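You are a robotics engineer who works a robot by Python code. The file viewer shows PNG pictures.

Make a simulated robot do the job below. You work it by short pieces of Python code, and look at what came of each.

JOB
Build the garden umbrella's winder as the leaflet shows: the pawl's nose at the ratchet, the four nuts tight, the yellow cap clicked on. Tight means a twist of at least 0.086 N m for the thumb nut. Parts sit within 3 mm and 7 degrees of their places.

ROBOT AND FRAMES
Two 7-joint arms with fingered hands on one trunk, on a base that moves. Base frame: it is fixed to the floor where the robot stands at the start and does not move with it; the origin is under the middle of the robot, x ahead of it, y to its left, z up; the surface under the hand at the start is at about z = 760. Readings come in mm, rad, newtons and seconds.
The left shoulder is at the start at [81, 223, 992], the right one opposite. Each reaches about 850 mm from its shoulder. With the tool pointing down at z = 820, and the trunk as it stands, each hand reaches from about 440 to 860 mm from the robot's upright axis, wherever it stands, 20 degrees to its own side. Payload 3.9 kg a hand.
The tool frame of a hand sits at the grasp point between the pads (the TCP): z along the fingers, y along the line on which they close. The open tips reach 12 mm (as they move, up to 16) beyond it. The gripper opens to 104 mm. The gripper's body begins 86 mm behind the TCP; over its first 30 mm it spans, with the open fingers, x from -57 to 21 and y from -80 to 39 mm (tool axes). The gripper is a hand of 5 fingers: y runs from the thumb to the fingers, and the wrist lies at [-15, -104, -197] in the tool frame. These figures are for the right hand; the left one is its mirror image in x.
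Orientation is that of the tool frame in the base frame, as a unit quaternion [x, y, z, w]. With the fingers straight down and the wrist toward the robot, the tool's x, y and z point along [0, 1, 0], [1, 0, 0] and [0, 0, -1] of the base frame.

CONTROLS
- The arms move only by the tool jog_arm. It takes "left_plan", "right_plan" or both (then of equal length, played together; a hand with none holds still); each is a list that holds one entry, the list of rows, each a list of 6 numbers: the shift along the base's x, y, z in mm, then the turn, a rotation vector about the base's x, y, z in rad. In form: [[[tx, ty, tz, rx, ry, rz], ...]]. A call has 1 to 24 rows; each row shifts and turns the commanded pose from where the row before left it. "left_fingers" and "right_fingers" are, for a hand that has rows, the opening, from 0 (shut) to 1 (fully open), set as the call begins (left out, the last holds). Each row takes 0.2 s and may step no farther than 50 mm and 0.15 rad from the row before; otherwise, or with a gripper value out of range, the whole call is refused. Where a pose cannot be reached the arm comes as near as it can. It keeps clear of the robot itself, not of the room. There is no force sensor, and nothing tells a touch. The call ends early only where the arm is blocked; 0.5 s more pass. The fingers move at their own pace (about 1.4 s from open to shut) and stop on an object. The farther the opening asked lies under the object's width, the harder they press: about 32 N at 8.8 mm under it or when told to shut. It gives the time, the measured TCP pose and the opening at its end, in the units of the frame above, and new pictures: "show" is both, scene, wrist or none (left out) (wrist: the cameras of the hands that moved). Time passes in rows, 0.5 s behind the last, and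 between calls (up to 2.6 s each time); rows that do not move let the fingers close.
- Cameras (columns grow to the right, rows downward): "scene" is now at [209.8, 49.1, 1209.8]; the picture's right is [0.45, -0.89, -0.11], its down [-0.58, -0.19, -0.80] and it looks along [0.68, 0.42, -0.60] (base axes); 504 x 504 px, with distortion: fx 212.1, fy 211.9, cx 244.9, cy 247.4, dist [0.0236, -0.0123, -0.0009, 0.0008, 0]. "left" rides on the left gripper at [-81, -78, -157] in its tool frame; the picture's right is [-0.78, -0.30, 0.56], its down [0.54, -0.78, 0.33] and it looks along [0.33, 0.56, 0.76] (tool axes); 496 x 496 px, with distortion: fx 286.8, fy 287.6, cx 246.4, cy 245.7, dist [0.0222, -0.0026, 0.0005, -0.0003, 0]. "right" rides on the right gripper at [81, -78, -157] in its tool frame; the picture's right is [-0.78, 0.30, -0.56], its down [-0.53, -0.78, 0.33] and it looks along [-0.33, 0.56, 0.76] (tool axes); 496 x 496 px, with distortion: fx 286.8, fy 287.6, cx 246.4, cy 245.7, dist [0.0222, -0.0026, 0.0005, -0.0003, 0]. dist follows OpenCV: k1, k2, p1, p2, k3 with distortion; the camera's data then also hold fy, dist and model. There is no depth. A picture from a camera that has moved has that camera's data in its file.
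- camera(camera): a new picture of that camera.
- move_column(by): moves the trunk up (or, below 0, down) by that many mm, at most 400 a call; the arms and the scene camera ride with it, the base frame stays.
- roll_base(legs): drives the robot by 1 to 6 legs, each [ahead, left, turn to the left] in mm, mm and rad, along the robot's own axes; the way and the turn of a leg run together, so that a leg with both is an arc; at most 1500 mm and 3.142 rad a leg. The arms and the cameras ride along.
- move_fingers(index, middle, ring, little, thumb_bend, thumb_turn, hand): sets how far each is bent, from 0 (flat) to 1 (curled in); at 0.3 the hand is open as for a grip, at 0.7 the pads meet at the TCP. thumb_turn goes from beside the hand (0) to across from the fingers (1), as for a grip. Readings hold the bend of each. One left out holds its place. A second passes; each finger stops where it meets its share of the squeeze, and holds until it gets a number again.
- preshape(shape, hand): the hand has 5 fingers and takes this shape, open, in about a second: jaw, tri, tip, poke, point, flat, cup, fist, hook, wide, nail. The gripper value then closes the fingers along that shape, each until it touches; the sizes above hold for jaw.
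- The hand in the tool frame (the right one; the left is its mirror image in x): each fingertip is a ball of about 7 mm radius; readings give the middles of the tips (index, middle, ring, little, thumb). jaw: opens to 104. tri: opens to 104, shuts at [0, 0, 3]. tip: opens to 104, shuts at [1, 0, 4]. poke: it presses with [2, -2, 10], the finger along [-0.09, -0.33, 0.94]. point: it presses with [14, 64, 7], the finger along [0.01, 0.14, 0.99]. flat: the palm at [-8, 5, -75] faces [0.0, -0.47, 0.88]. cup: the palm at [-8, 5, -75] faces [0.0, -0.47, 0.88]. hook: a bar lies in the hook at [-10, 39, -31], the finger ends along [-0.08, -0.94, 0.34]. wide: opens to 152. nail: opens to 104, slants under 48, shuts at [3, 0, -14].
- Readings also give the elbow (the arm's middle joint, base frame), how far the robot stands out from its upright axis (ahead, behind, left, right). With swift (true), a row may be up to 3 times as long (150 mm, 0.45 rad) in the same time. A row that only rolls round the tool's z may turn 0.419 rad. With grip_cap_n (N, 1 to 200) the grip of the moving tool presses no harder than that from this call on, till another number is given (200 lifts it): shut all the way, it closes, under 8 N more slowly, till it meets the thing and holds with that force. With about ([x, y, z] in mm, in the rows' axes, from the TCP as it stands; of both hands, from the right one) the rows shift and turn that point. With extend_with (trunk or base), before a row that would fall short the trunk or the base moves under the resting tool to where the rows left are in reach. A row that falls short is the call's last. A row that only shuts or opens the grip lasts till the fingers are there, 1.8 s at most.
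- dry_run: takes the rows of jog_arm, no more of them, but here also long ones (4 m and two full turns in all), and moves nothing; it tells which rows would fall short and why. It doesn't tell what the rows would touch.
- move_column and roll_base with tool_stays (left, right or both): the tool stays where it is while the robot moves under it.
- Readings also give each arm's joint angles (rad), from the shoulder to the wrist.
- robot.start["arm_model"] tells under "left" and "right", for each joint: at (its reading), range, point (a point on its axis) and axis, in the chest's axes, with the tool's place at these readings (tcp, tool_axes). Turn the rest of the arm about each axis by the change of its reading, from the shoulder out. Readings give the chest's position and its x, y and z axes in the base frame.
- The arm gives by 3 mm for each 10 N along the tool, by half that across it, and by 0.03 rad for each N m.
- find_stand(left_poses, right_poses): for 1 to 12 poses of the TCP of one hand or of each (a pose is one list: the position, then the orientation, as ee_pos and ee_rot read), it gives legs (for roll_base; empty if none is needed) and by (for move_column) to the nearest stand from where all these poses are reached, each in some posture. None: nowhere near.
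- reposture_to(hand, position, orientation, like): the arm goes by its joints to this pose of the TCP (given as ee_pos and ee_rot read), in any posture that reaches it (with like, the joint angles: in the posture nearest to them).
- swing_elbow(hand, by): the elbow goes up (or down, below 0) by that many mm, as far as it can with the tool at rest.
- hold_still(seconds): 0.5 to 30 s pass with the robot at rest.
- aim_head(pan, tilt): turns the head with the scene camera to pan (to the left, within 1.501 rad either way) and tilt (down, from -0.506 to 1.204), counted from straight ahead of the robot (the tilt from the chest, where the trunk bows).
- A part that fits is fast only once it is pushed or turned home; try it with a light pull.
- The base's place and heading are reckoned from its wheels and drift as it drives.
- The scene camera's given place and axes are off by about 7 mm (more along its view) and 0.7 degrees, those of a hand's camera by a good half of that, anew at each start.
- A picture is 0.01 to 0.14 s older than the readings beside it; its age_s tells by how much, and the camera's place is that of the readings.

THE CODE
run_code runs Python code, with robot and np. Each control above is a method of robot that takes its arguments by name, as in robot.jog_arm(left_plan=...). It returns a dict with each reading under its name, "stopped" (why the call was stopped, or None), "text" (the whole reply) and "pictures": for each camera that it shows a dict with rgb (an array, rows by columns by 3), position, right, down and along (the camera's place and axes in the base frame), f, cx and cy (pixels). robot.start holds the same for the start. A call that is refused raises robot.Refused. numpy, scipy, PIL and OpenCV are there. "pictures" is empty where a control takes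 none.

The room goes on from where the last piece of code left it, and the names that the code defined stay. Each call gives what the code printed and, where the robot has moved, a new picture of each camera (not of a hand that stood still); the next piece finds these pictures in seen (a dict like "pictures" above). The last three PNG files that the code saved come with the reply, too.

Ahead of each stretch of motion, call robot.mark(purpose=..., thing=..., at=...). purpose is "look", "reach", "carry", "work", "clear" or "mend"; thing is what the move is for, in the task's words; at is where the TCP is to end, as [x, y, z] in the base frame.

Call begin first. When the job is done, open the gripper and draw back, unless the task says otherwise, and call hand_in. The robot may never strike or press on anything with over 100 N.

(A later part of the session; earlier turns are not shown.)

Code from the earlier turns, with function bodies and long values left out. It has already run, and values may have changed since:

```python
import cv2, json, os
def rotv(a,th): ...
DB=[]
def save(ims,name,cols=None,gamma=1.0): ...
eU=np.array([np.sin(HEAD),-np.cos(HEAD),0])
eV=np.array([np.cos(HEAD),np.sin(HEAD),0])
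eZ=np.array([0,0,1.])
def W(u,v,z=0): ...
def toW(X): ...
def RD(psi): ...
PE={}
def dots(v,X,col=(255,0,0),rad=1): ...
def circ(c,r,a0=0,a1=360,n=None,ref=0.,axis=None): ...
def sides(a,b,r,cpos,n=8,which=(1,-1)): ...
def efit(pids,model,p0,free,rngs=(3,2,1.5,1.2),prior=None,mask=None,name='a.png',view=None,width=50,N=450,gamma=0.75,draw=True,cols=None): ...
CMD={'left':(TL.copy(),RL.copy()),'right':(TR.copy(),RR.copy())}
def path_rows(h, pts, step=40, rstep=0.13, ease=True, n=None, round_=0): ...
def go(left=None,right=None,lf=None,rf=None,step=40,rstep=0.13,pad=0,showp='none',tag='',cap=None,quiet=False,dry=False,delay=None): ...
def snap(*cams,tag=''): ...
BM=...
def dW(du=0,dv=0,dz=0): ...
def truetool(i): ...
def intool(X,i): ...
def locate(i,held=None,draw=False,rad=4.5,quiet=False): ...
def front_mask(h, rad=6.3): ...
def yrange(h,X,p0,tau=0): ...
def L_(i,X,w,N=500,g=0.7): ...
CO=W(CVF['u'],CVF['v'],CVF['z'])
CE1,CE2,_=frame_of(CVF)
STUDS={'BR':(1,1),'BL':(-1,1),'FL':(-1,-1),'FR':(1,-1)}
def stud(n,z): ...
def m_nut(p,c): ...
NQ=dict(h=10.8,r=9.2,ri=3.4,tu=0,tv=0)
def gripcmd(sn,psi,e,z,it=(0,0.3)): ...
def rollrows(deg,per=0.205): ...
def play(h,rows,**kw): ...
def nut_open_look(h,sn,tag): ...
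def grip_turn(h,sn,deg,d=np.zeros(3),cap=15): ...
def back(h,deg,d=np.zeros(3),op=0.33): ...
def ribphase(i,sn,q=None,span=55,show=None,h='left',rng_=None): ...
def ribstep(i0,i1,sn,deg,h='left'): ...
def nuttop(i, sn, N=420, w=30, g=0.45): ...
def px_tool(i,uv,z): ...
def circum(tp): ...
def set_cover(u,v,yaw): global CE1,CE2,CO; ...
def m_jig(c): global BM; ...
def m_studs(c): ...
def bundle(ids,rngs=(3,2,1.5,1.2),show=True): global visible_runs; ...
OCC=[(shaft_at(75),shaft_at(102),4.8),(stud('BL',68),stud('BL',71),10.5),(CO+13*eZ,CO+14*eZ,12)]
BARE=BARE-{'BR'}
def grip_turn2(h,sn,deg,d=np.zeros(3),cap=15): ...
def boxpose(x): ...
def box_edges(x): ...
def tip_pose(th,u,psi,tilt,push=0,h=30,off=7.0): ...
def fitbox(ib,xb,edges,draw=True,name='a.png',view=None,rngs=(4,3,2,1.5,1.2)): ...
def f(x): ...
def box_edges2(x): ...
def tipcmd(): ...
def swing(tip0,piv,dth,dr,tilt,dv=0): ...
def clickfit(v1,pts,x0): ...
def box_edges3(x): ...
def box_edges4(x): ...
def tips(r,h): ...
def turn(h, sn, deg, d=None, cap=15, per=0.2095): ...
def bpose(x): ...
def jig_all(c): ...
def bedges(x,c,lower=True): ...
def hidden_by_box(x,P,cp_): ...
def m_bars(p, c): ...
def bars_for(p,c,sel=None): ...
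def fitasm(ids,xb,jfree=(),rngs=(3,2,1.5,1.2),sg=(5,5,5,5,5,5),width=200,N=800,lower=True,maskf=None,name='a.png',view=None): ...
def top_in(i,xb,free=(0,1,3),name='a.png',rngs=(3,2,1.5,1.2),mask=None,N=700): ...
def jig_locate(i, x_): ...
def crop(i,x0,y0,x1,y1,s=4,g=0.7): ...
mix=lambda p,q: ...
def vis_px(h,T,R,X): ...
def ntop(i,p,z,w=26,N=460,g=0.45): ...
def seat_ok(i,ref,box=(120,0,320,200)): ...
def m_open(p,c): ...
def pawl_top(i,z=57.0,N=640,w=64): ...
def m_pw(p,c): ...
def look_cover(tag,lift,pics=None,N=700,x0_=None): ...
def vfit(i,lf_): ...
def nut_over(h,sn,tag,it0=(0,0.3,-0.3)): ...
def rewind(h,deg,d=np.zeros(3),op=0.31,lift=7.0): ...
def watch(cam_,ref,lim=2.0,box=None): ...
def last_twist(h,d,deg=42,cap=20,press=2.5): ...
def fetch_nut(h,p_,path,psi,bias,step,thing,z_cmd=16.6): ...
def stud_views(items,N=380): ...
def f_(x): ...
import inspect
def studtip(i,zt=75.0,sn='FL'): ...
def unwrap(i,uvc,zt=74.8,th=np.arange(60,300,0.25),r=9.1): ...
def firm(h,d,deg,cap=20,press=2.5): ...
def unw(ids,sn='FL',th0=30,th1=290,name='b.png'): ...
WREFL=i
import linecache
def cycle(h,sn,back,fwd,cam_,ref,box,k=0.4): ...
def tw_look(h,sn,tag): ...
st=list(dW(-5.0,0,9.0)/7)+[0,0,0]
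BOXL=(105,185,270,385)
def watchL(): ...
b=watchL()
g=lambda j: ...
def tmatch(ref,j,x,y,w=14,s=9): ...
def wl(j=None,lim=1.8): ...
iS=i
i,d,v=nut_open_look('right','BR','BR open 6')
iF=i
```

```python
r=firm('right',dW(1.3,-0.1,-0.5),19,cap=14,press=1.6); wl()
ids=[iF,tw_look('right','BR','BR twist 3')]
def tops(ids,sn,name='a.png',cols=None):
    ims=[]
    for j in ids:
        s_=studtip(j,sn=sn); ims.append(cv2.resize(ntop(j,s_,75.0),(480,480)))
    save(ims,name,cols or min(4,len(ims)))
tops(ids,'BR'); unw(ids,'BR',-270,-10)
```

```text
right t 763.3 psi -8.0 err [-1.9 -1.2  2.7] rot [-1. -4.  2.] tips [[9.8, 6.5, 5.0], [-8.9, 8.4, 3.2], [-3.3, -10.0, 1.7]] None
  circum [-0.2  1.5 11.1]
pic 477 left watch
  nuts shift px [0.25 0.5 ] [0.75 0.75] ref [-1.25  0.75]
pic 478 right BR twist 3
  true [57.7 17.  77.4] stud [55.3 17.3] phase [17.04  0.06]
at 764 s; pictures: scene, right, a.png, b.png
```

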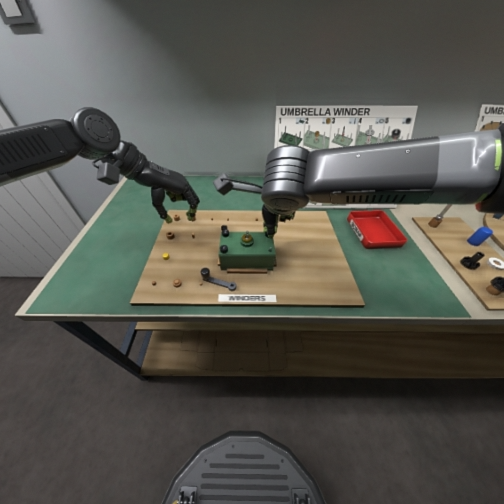

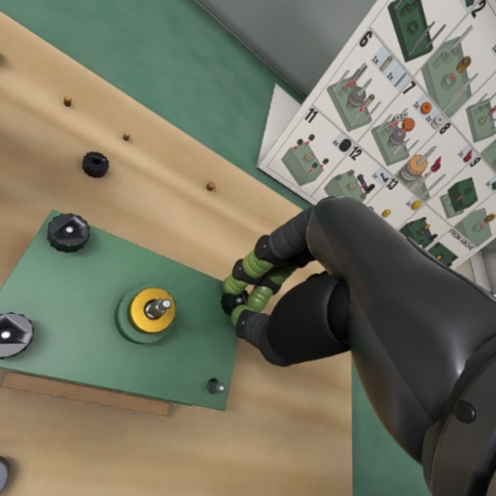

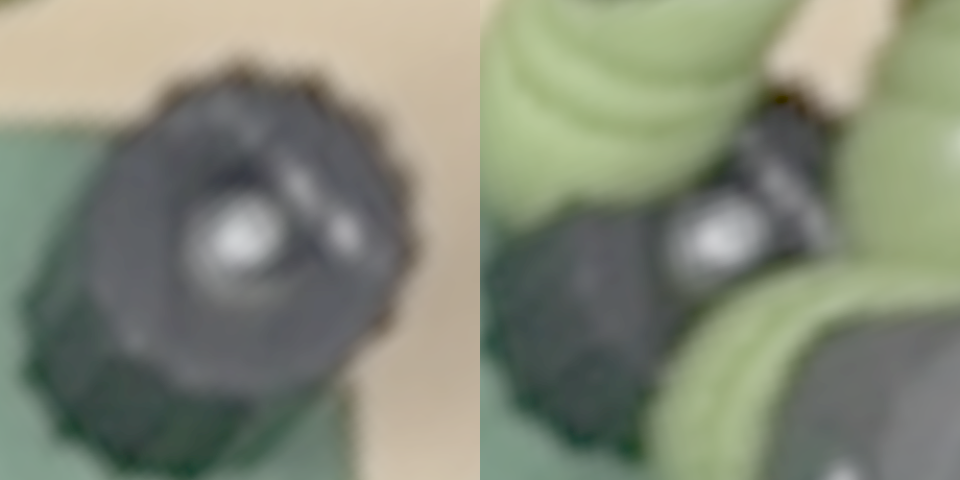

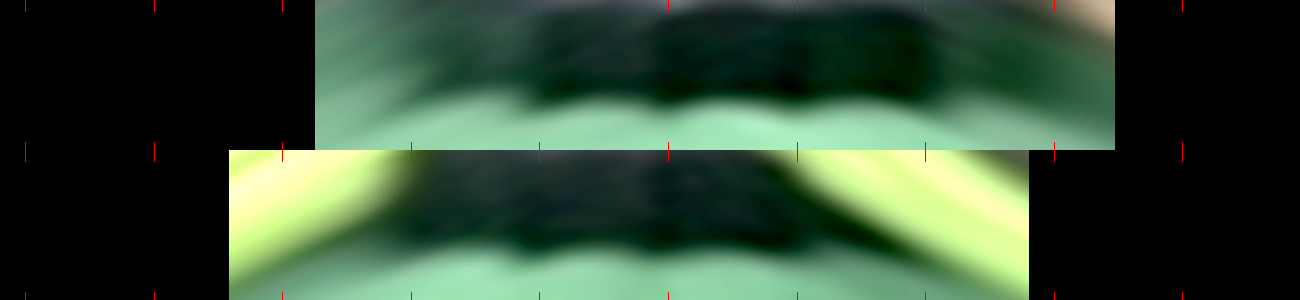

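```python
r=play('right',[[0]*6,[0,0,2.0,0,0,0]]+rollrows(20,0.2)+[list(dW(-0.5,0.3,-1.4))+[0,0,0]],right_fingers=0.28); wl()
i,d,v=nut_open_look('right','BR','BR open 7'); print(toW(CMD['right'][0]).round(1),toW(truetool(i)[0]).round(1)); iG=i
tops([iF,iG],'BR'); save([v],'b.png')
```

```text
right t 767.0 psi 12.0 err [-1.8 -2.1  0.4] rot [1. 4. 0.] tips [[8.9, 22.0, 3.6], [-8.3, 21.5, 3.8], [-0.2, -22.0, 2.6]] None
pic 479 left watch
  nuts shift px [ 1.5  -0.25] [1.5 0.5] ref [-0.75  0.25]
pic 480 right BR open 7
u=56.31(0.05) v=17.80(0.06) | med res px 0.19
nut in tool [0.5 0.7 1.2] correction [-0.6  0.4 -0.3]
[58.7 19.1 76.1] [56.9 17.2 76. ]
at 767 s; pictures: scene, right, a.png, b.png
```

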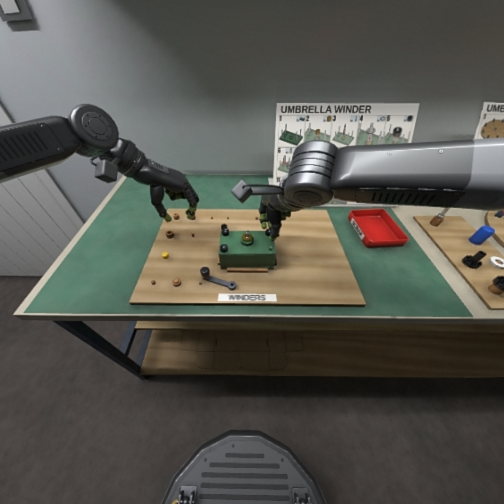

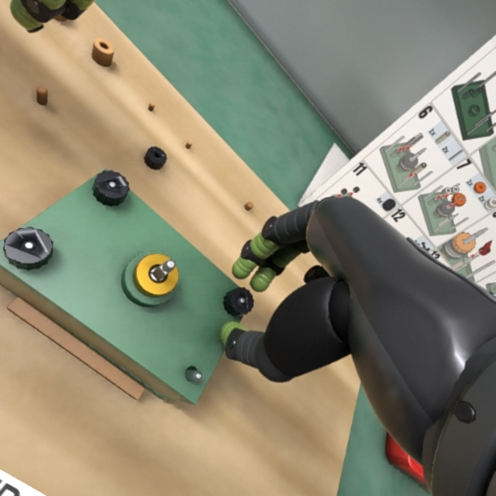

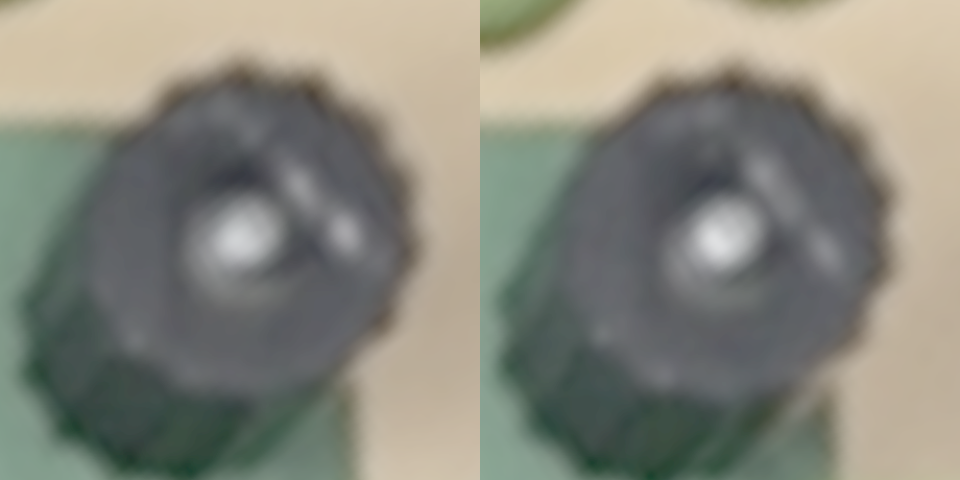

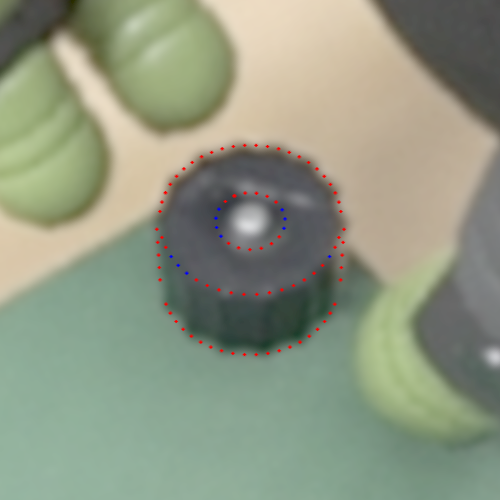

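```python
r=firm('right',dW(-0.3,0.2,-0.8),14,cap=16,press=1.6); wl(lim=2.5)
ids=[iG,tw_look('right','BR','BR twist 4')]
tops(ids,'BR'); unw(ids,'BR',-270,-10)
```

```text
right t 770.4 psi -2.0 err [ 2.3 -0.6  3.2] rot [-7.  1. -0.] tips [[10.3, 8.8, 4.3], [-9.9, 1.6, 0.2], [-5.5, -3.8, -0.1]] None
  circum [-0.3  6.6 10.8]
pic 481 left watch
  nuts shift px [ 1.75 -0.5 ] [1.75 0.5 ] ref [-1.25  1.75]
pic 482 right BR twist 4
  true [60.  18.8 76.9] stud [54.8 17.5] phase [10.04  0.05]
at 770 s; pictures: scene, right, a.png, b.png
```

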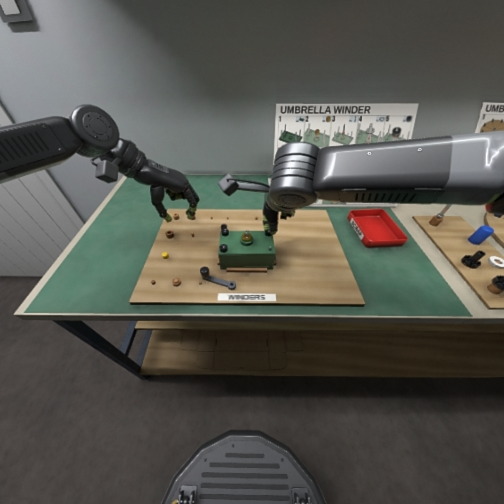

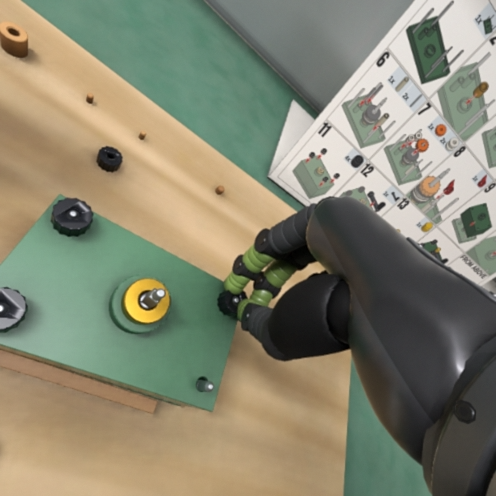

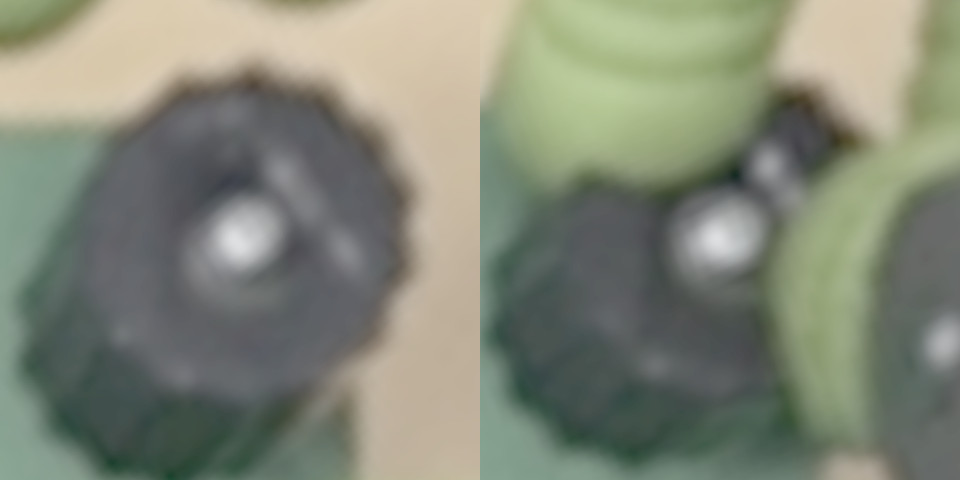

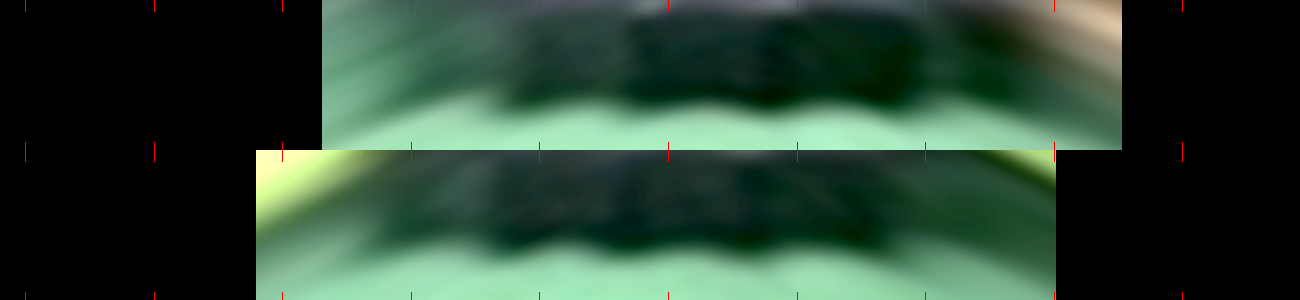

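```python
robot.mark(purpose='clear',thing='the third thumb nut',at=[float(x) for x in W(160,75,100)])
r=play('right',[list(dW(1.2,0,1.2))+[0,0,0]]*2+[[0,0,2,0,0,0],[0,0,4,0,0,0],[0,0,7,0,0,0],[0,0,8,0,0,0]],right_fingers=0.33,grip_cap_n=10); wl(lim=2.5)
i,d,v=nut_open_look('right','BR','BR left'); iH=i; tops([iF,iG,iH],'BR')
print(yrange('left',stud('FR',78),0),yrange('left',stud('BR',78),0))
q,vs=efit([476,480,i],m_nut,dict(NQ,u=-66.5,v=104.1,z=16),['u','v'],rngs=(4,3,2,1.5,1.2),width=55,N=400,gamma=0.5,name='b.png'); qn1=q
```

```text
right t 772.0 psi -2.0 err [-1.9 -2.9 -0.4] rot [-6.  3. -0.] tips [[8.4, 24.4, 4.1], [-7.9, 25.0, 2.9], [-0.2, -25.1, 3.1]] None
pic 483 left watch
  nuts shift px [ 2.   -0.25] [2.   0.25] ref [-1.  1.]
pic 484 right BR left
u=56.44(0.06) v=17.83(0.05) | med res px 0.11
nut in tool [ 2.8  0.6 22.1] correction [ -2.7   0.4 -21.2]
[-162, 90] [-126, 30]
u=-65.37(0.05) v=104.98(0.06) | med res px 0.29
at 772 s; pictures: scene, right, a.png, b.png
```

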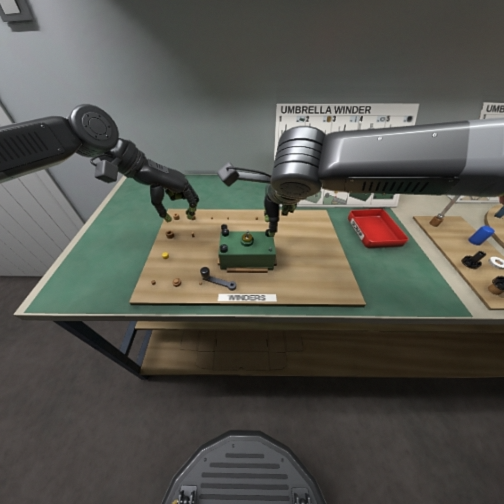

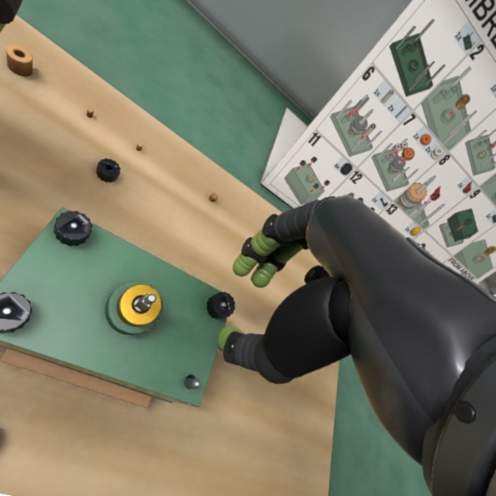

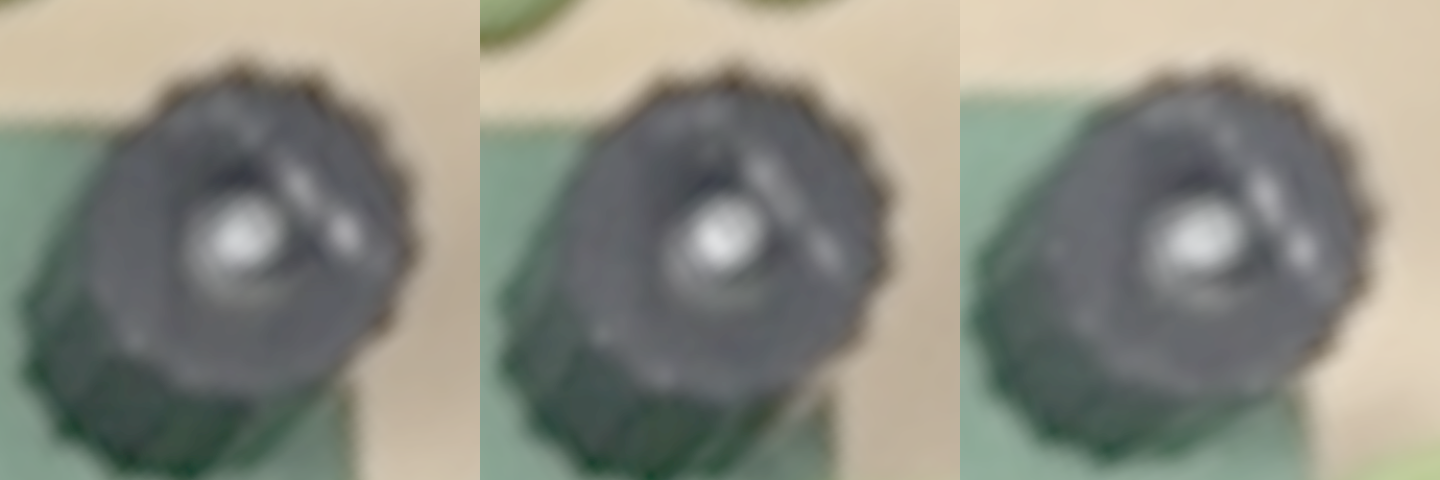

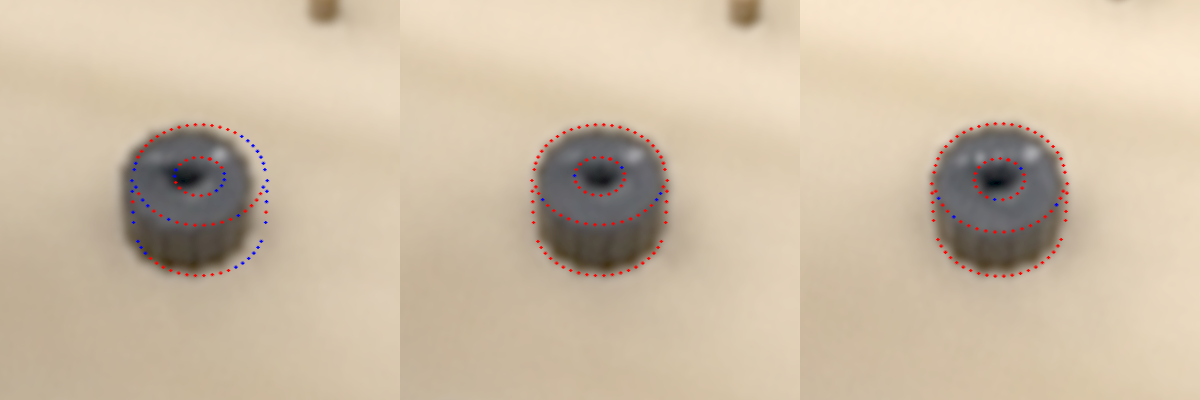

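```python
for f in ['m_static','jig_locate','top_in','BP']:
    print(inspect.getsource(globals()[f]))
print(toW(CO),CE1,CE2)
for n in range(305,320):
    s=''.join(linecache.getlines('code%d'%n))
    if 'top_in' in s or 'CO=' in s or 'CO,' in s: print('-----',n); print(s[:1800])
print(yrange('left',W(-66,104,16),-20))
```

```text
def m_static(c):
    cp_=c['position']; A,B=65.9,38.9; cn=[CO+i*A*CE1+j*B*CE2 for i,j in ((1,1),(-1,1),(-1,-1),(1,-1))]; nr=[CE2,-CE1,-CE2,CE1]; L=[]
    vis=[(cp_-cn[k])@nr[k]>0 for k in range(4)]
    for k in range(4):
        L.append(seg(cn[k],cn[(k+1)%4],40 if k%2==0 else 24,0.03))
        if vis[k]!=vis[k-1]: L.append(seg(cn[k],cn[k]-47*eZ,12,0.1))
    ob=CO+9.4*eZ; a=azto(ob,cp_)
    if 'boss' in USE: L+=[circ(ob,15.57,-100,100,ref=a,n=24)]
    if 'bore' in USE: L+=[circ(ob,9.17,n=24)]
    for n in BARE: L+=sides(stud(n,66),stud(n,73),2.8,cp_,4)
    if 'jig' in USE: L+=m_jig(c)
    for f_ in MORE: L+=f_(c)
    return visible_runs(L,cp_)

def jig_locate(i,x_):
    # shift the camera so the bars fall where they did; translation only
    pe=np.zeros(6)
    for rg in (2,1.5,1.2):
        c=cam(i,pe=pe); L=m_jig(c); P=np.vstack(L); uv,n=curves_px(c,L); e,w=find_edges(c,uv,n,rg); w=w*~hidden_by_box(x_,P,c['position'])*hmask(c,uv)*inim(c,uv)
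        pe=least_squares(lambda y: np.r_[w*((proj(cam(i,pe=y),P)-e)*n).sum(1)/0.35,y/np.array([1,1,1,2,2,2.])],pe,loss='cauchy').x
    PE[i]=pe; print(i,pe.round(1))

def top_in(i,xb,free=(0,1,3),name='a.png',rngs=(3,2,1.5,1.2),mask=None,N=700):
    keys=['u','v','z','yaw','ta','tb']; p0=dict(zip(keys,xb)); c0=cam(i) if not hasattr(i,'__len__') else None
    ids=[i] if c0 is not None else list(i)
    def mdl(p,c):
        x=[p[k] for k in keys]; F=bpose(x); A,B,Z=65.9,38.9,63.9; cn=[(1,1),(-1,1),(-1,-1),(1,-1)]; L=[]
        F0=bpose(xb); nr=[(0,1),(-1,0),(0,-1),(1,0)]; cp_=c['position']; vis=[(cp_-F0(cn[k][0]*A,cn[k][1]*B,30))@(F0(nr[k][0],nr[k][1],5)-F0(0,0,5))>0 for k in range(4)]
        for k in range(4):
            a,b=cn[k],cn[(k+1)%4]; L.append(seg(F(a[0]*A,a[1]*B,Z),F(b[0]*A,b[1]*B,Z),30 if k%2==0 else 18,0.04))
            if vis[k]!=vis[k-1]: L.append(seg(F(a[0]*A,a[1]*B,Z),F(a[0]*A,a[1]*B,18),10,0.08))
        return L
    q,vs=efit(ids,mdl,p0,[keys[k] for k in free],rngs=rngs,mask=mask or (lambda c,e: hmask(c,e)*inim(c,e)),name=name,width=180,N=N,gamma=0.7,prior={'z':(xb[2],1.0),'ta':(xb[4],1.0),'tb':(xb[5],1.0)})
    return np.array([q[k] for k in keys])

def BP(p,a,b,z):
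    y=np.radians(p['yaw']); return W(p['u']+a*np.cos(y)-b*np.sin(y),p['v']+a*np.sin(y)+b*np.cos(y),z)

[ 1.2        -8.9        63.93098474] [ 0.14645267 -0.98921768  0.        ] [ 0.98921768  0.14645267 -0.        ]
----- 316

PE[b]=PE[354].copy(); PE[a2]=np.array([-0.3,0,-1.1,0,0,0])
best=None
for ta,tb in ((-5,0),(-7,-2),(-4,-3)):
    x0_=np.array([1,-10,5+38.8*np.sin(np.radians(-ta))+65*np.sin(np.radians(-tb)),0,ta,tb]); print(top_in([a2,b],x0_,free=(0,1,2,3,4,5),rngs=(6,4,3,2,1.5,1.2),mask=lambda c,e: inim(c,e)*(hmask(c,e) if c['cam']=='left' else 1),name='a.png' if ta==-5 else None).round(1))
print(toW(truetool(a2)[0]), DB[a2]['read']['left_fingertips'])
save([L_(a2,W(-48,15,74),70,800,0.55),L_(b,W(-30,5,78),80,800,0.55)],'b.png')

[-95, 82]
at 772 s; pictures: none, as the robot has not moved
```

```python
T0=CMD['right'][0]
PR=[(W(120,28,102),RD(24)),(W(270,50,72),RD(80))]
p_=(-65.9,104.2); bias=(-1.2,-1.5)
PLf=[(W(-120,82,84),RD(-30)),(W(-72,102,54),RD(8)),(W(p_[0]-bias[0],p_[1]-bias[1],36),RD(12))]
go(left=PLf,right=PR,step=45,rstep=0.3,dry=True)
robot.mark(purpose='reach',thing='the fourth thumb nut',at=[float(x) for x in W(p_[0],p_[1],16)])
r=go(left=PLf,right=PR,step={'left':[22,18,9],'right':[24,26]},rstep=0.149,lf=0.33,delay={'left':1})
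i,b=snap('left','right',tag='over nut 4'); PE[i]=np.zeros(6)
q,vs=efit([i],m_nut,dict(NQ,u=p_[0],v=p_[1],z=16),['u','v'],mask=front_mask('left'),rngs=(4,3,2,1.5,1.2),width=55,N=500,gamma=0.5,name='a.png'); X=W(q['u'],q['v'],16); T,R=truetool(i); print(intool(X,i).round(1),toW(T).round(1)); WREF=b
```

```text
7 rows every row is in reach
left fingertips at the last pose, as now bent (base frame): [[700.0, 363.0, 799.0], [694.0, 380.0, 799.0], [659.0, 385.0, 859.0], [655.0, 395.0, 865.0], [650.0, 355.0, 800.0]]
right fingertips at the last pose, as now bent (base frame): [[659.0, 49.0, 836.0], [676.0, 50.0, 837.0], [691.0, 18.0, 896.0], [702.0, 16.0, 902.0], [666.0, 0.0, 837.0]]
left t 776.1 W [-65.9 104.2  34.1] psi 11.5 tilt 0.5 w 34.1 q [2.168, 0.222, -2.124, 1.299, 1.374, -1.028, 1.398] stopped None
   err(meas-cmd) uvz [-1.2 -1.5 -1.9] rot mrad [  5.   7. -10.] tips [[-9.0, 24.3, 4.0], [9.0, 23.4, 4.3], [0.3, -26.4, 3.0]]
right t 776.1 W [267.8  49.4  71.7] psi 79.9 tilt 0.2 w 35.8 q [1.918, 0.75, -1.593, 1.023, 2.194, -1.37, -1.161] stopped None
   err(meas-cmd) uvz [-2.2 -0.6 -0.3] rot mrad [ 0.  4. -1.] tips [[8.4, 24.4, 4.1], [-7.9, 25.0, 2.9], [-0.2, -25.1, 3.1]]
pic 485 left over nut 4
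pic 486 right over nut 4
u=-66.29(0.06) v=103.76(0.05) | med res px 0.20
[ 0.4 -0.3 18.1] [-65.9 104.2  34.1]
at 776 s; pictures: scene, right, left, a.png
```

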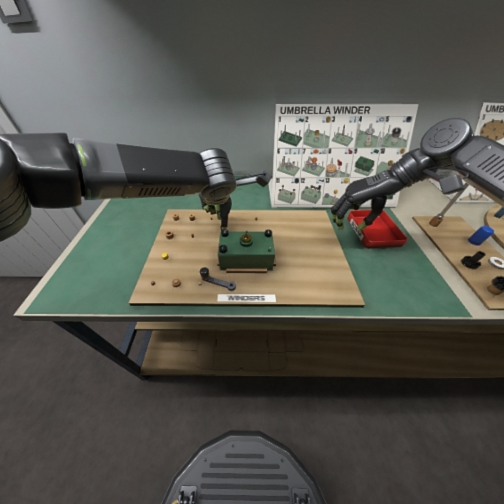

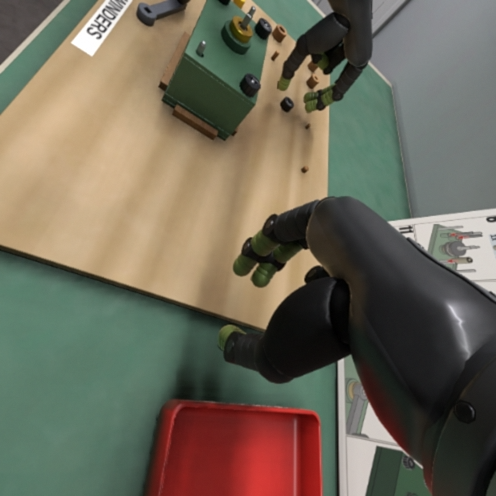

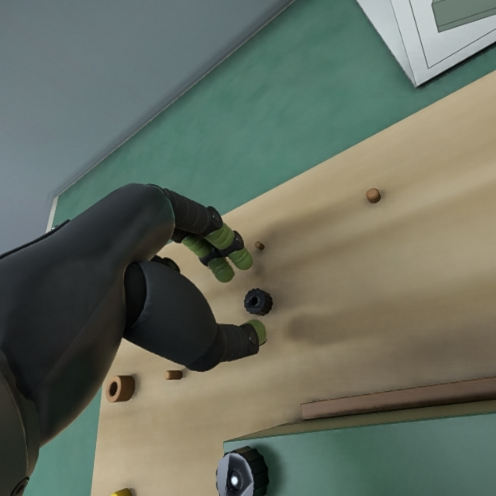

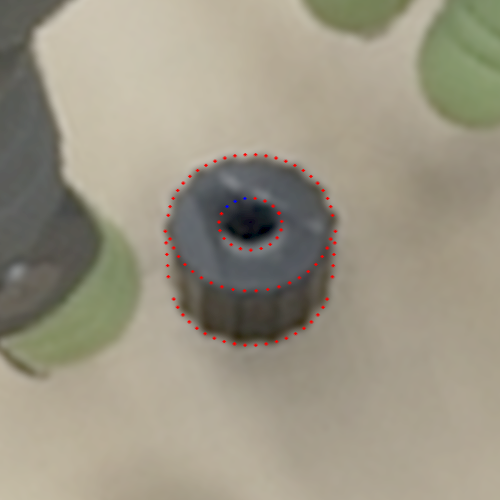

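```python
d=X-R@np.array([0,0.3,0])-T; d[2]=0; Tg=CMD['left'][0]+d; Tg[2]=W(0,0,17.2)[2]
r=go(left=[(Tg+dW(0,0,8),None),(Tg,None)],step=[6,4])
i,=snap('left',tag='nut 4 between'); PE[i]=np.zeros(6)
q,v2=efit([i],m_nut,dict(NQ,u=q['u'],v=q['v'],z=16),['u','v'],mask=front_mask('left'),rngs=(3,2,1.5,1.2),width=55,N=500,gamma=0.5,name='b.png'); print(intool(W(q['u'],q['v'],16),i).round(1),toW(truetool(i)[0]).round(1))
xb=np.array([1.2,-9.6,5.0,0.4,0,0])
for j in (483,484,486,441,440): jig_locate(j,xb)
for ids_ in ([441,440],[483],[484],[486],[483,484,486]): print(ids_,top_in(ids_,xb,N=600).round(2))
```

```text
left t 777.3 W [-66.7 101.6  15.4] psi 11.5 tilt 0.4 w 34.1 q [2.14, 0.223, -2.135, 1.311, 1.337, -1.012, 1.431] stopped None
   err(meas-cmd) uvz [-1.6 -3.4 -1.8] rot mrad [ 2.  6. -8.] tips [[-9.0, 24.3, 4.0], [9.0, 23.4, 4.3], [0.3, -26.4, 3.0]]
pic 487 left nut 4 between
u=-65.56(0.07) v=102.85(0.06) | med res px 0.21
[-1.3  1.  -0.6] [-66.7 101.6  15.4]
483 [-0.5 -1.4 -1.4  0.  -0.   2.3]
484 [-0.3  0.   0.9  0.   0.2  0.8]
486 [-0.2  0.7 -0.3 -0.3 -0.1 -0.4]
441 [ 1.  -0.1 -1.4  0.  -0.6  1.1]
440 [-0.1  0.9  0.1  0.2 -0.1 -0.9]
u=1.14(0.07) v=-9.56(0.04) yaw=0.18(0.05) | med res px 0.22
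[441, 440] [ 1.14 -9.56  5.    0.18  0.    0.  ]
u=1.75(0.06) v=-9.75(0.05) yaw=1.05(0.06) | med res px 0.15
[483] [ 1.75 -9.75  5.    1.05  0.    0.  ]
u=1.15(0.08) v=-10.25(0.03) yaw=1.01(0.05) | med res px 0.21
[484] [  1.15 -10.25   5.     1.01   0.     0.  ]
u=0.21(0.12) v=-10.20(0.06) yaw=1.00(0.08) | med res px 0.14
[486] [  0.21 -10.2    5.     1.     0.     0.  ]
u=1.41(0.09) v=-10.12(0.03) yaw=1.12(0.05) | med res px 0.32
[483, 484, 486] [  1.41 -10.12   5.     1.12   0.     0.  ]
at 777 s; pictures: scene, left, b.png, a.png
```

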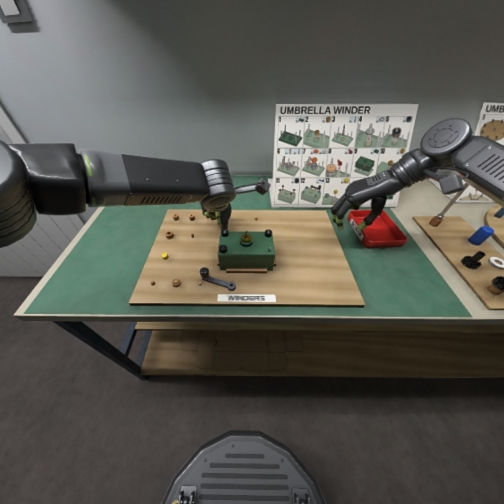

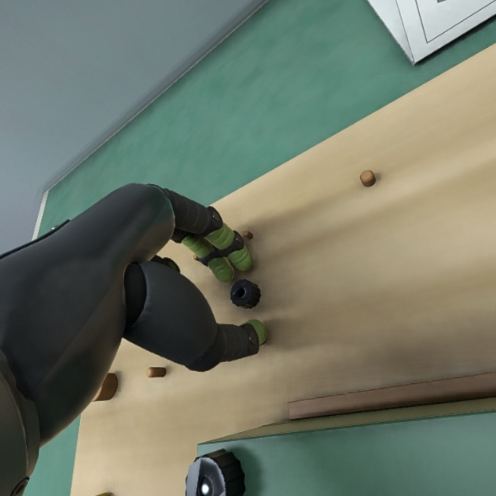

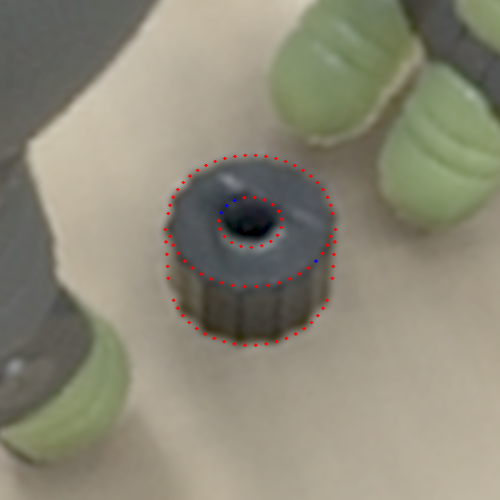

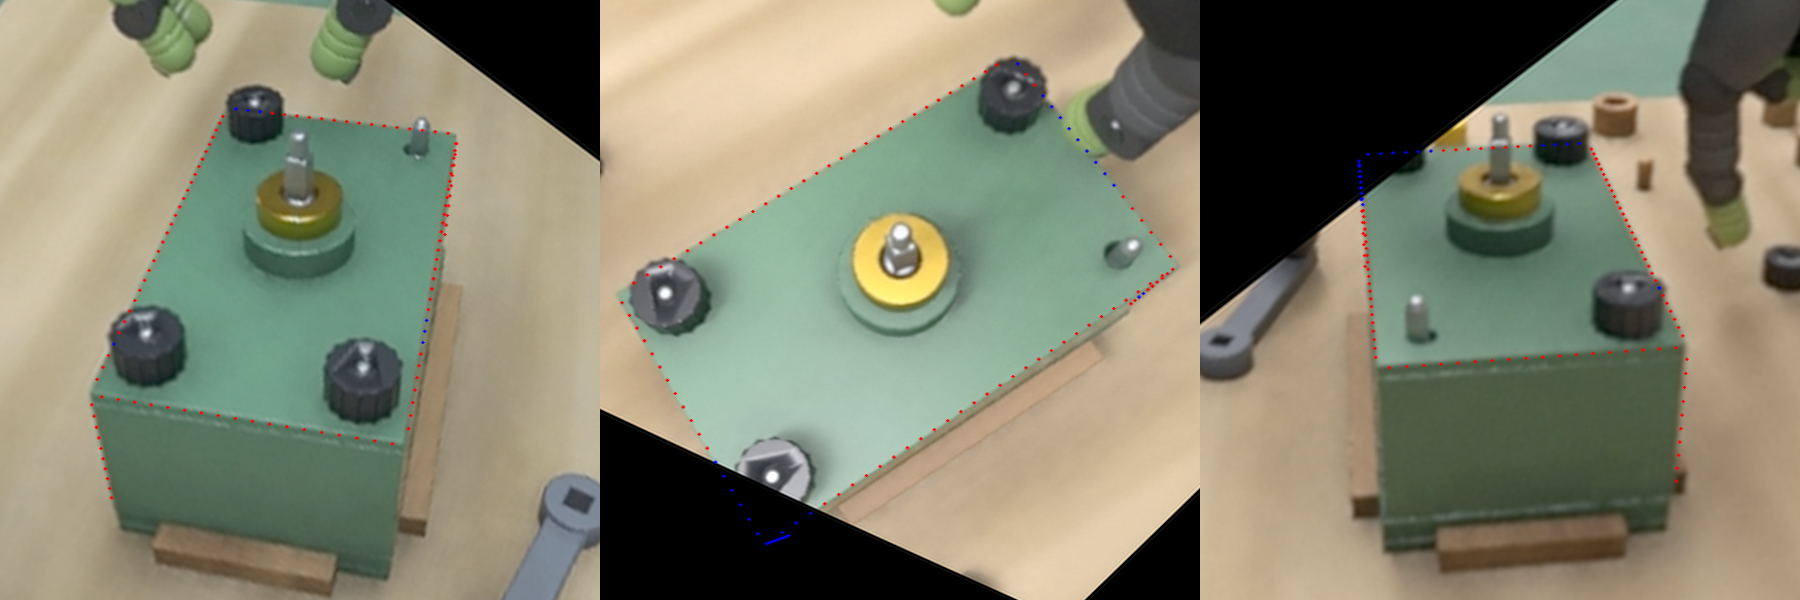

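```python
def set_cover(u,v,yaw):
    global CO,CE1,CE2
    CO=W(u,v,63.93); R_=rotv(eZ,np.radians(yaw)); CE1=R_@eU; CE2=R_@eV
set_cover(1.3,-10.15,1.05); BM.update(u=2.2,v=-10.55,yaw=0.8); BARE.discard('BR')
OCC[:]=[(W(2,-10,82),W(2,-10,102),4.8),(W(2,-10,79),W(2,-10,80),12)]+[(stud(n,68),stud(n,71),10.5) for n in ('BL','FL','BR')]
for j in (483,484,486,480): locate(j)
for n in STUDS: print(n,toW(stud(n,0))[:2].round(1),[studtip(j,sn=n).round(1) for j in (484,480)])
save(stud_views([(483,'FR'),(484,'FR'),(486,'FR'),(480,'FR')],450),'a.png')
```

```text
locate 483 left [-0.5 -1.3 -1.7 -1.1 -0.6  0.7] n 202 score 0.69 med px 0.17
locate 484 right [-0.  -0.1  0.3 -0.1  2.5  1.4] n 152 score 0.63 med px 0.16
locate 486 right [ 0.5  1.3 -1.2 -0.7  2.3  1.2] n 164 score 0.71 med px 0.19
locate 480 right [-0.6  0.1 -0.4  0.3 -1.1 -4.9] n 154 score 0.60 med px 0.11
BR [55.8 17.2] [array([55.6, 16.5]), array([55.6, 16.4])]
BL [-52.2  15.7] [array([-52.5,  15.9]), array([-52.3,  15.6])]
FL [-51.4 -38.3] [array([-52.1, -38.2]), array([-51.7, -38.5])]
FR [ 56.6 -36.8] [array([ 56.1, -37.6]), array([ 56.1, -37.5])]
at 777 s; pictures: a.png
```

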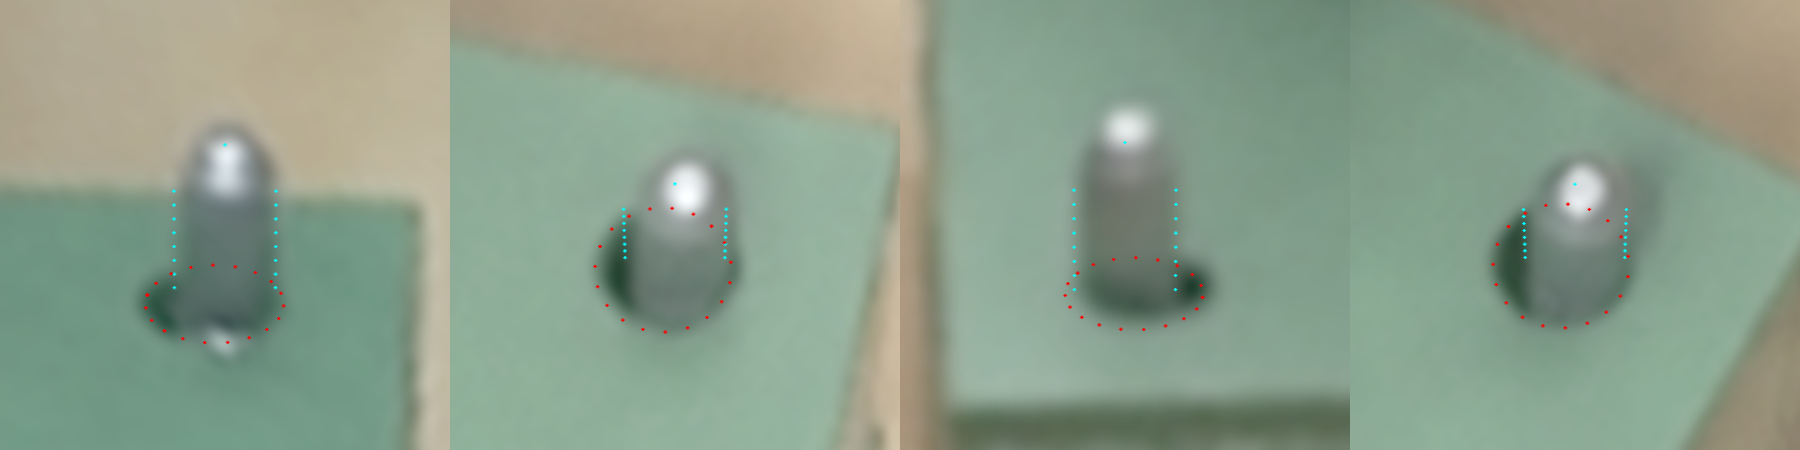

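```python
BM.update(yaw=0.65,v=-10.6)
R0=CMD['left'][1]; dd=R0@np.array([-1.0,0.7,0.0])
r=go(left=[(CMD['left'][0]+dd,None)],lf=0.0,cap=10,pad=2); T0=CMD['left'][0]; S=toW(stud('FR',0)); print(S,circum(r['left_fingertips']))
PL=[(T0+dW(0,0,10),None),(T0+dW(12,-4,64),RD(20)),(W(30,55,106),RD(45)),(W(S[0]+1,S[1]+8,99),RD(82)),(W(S[0]+1.3,S[1]+1.5,90),RD(85))]
rows,_=path_rows('left',PL+[(W(S[0],S[1],77),RD(85-k)) for k in (0,80,160,242)],60,0.5); txt=robot.dry_run(left_plan=[rows])['text']; print(txt[:200]); assert txt.startswith('every')
robot.mark(purpose='carry',thing='the fourth thumb nut',at=[float(x) for x in PL[-1][0]])
r=go(left=PL,step=[5,18,22,18,4],rstep=0.149)
i0,Xn=nut_over('left','FR','nut over FR'); b,=snap('right',tag='watch'); locate(b)
v=L_(b,stud('FR',80),45,600); dots(v,np.vstack([circ(Xn,9.2),circ(Xn-10.8*eZ,9.2)]),(255,0,0)); dots(v,np.vstack([circ(stud('FR',75),2.7)]+sides(stud('FR',64),stud('FR',74),2.8,v['position'],8)),(0,255,255)); save([v],'b.png')
```

```text
left t 778.3 W [-64.5 103.6  16.1] psi 11.5 tilt 0.4 w 9.1 q [2.14, 0.225, -2.115, 1.306, 1.33, -1.026, 1.424] stopped None
   err(meas-cmd) uvz [-0.3 -2.2 -1.1] rot mrad [  2.   6. -10.] tips [[-10.8, 9.6, 5.1], [9.0, 12.4, 5.4], [-0.2, -16.6, 2.6]]
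[ 56.50282383 -36.98566513   0.        ] [ 0.7 -0.5 15.3]
every row is in reach
left fingertips at the last pose, as now bent (base frame): [[536.0, 228.0, 839.0], [544.0, 210.0, 839.0], [570.0, 207.0, 900.0], [575.0, 197.0, 906.0], [565.0, 233.0, 841.0]]
left t 782.6 W [ 56.9 -36.5  89.2] psi 84.6 tilt 0.1 w 10.5 q [2.122, -0.286, -1.848, 0.915, 1.677, -2.025, 2.553] stopped None
   err(meas-cmd) uvz [-0.9 -1.  -0.8] rot mrad [-0.  2. -7.] tips [[-9.3, 9.9, 4.0], [8.6, 12.8, 4.4], [1.1, -13.9, 2.7]]
pic 488 left nut over FR
locate 488 left [-0.1  0.4 -0.3 -0.5  2.2  1.4] n 150 score 0.68 med px 0.15
u=56.80(0.10) v=-37.62(0.06) | med res px 0.19
nut in tool [ 1.  -0.5 -0.3] circum [ 1.3  0.9 14. ] stud in tool [ 0.4 -0.1 13.5] true [ 56.4 -36.5  88.9] true-cmd [-1.4 -1.1 -1.1]
pic 489 right watch
locate 489 right [ 0.2  0.4 -0.8  0.3 -0.5  0.6] n 114 score 0.63 med px 0.19
at 783 s; pictures: scene, left, a.png, b.png
```

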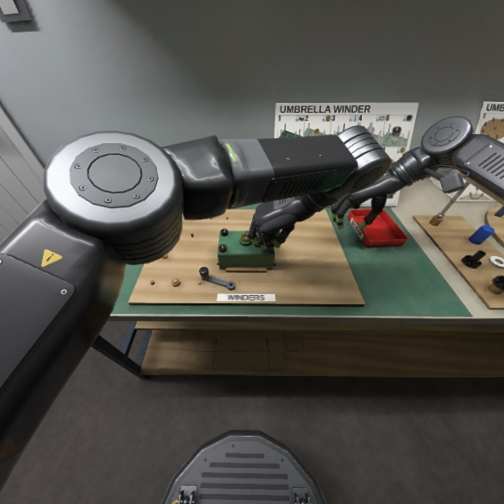

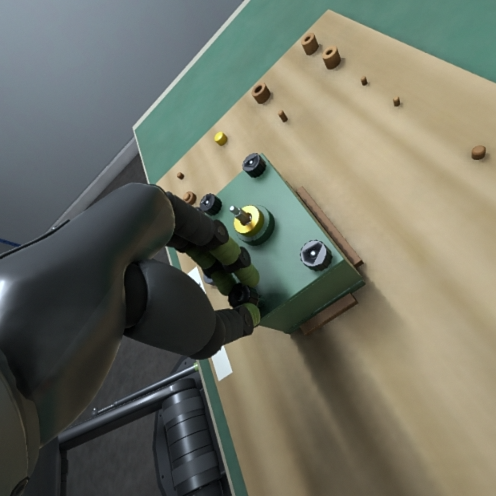

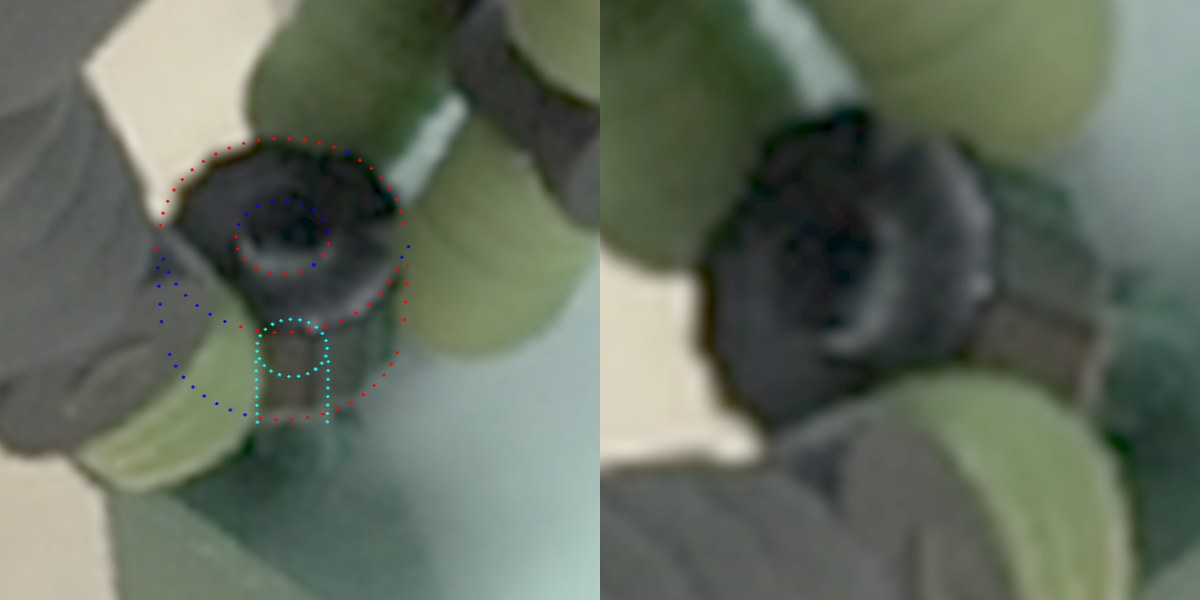

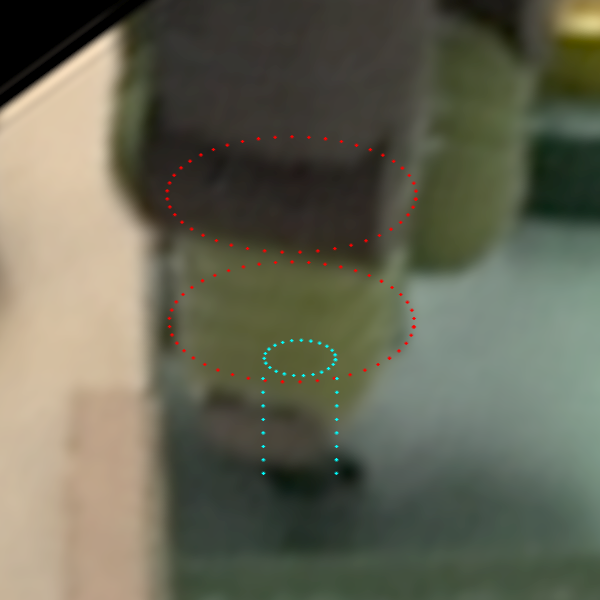

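```python
def wr(j=None,lim=1.8):
    if j is None: j,=snap('right',tag='watch')
    ref=tmatch(WREF,j,304,170,9,6); a=tmatch(WREF,j,226,128,11,6)-ref; b=tmatch(WREF,j,170,97,11,6)-ref; c=tmatch(WREF,j,250,88,11,6)-ref; print('  winder px',a,b,c,'ref',ref)
    assert np.sort([np.abs(x).max() for x in (a,b,c)])[1]<lim,'winder moved'; return j
wr(489)
T,R=truetool(i0); d=R@np.array([-0.6,0.3,0]); d[2]=0
T0=CMD['left'][0]; r=go(left=[(T0+d+dW(0,0,-0.8),None),(T0+d+dW(0,0,-11.4),None)],step=[1.2,2.3])
i1,Xn=nut_over('left','FR','nut on FR'); wr()
```

```text
winder px [-0.25  0.  ] [-0.25  0.25] [0.   0.25] ref [0.   0.25]
left t 784.2 W [ 55.6 -36.3  79. ] psi 84.6 tilt 0.1 w 10.5 q [2.105, -0.284, -1.852, 0.925, 1.667, -2.014, 2.566] stopped None
   err(meas-cmd) uvz [-2.  -1.5  0.4] rot mrad [ 2.  0. -7.] tips [[-9.3, 9.9, 4.0], [8.7, 11.9, 2.1], [1.1, -13.9, 2.7]]
pic 490 left nut on FR
locate 490 left [ 0.5 -1.2 -0.  -1.8  0.9  0.1] n 142 score 0.66 med px 0.11
u=57.31(0.12) v=-36.58(0.10) | med res px 0.14
nut in tool [ 0.6 -0.6 -0.3] circum [ 0.8  0.6 13.7] stud in tool [1.  0.2 3.6] true [ 56.8 -36.   79. ] true-cmd [-0.7 -1.1  0.4]
pic 491 right watch
  winder px [-0.25 -0.25] [-0.25  0.25] [ 0.   -0.25] ref [0. 0.]
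at 784 s; pictures: scene, left, a.png
```

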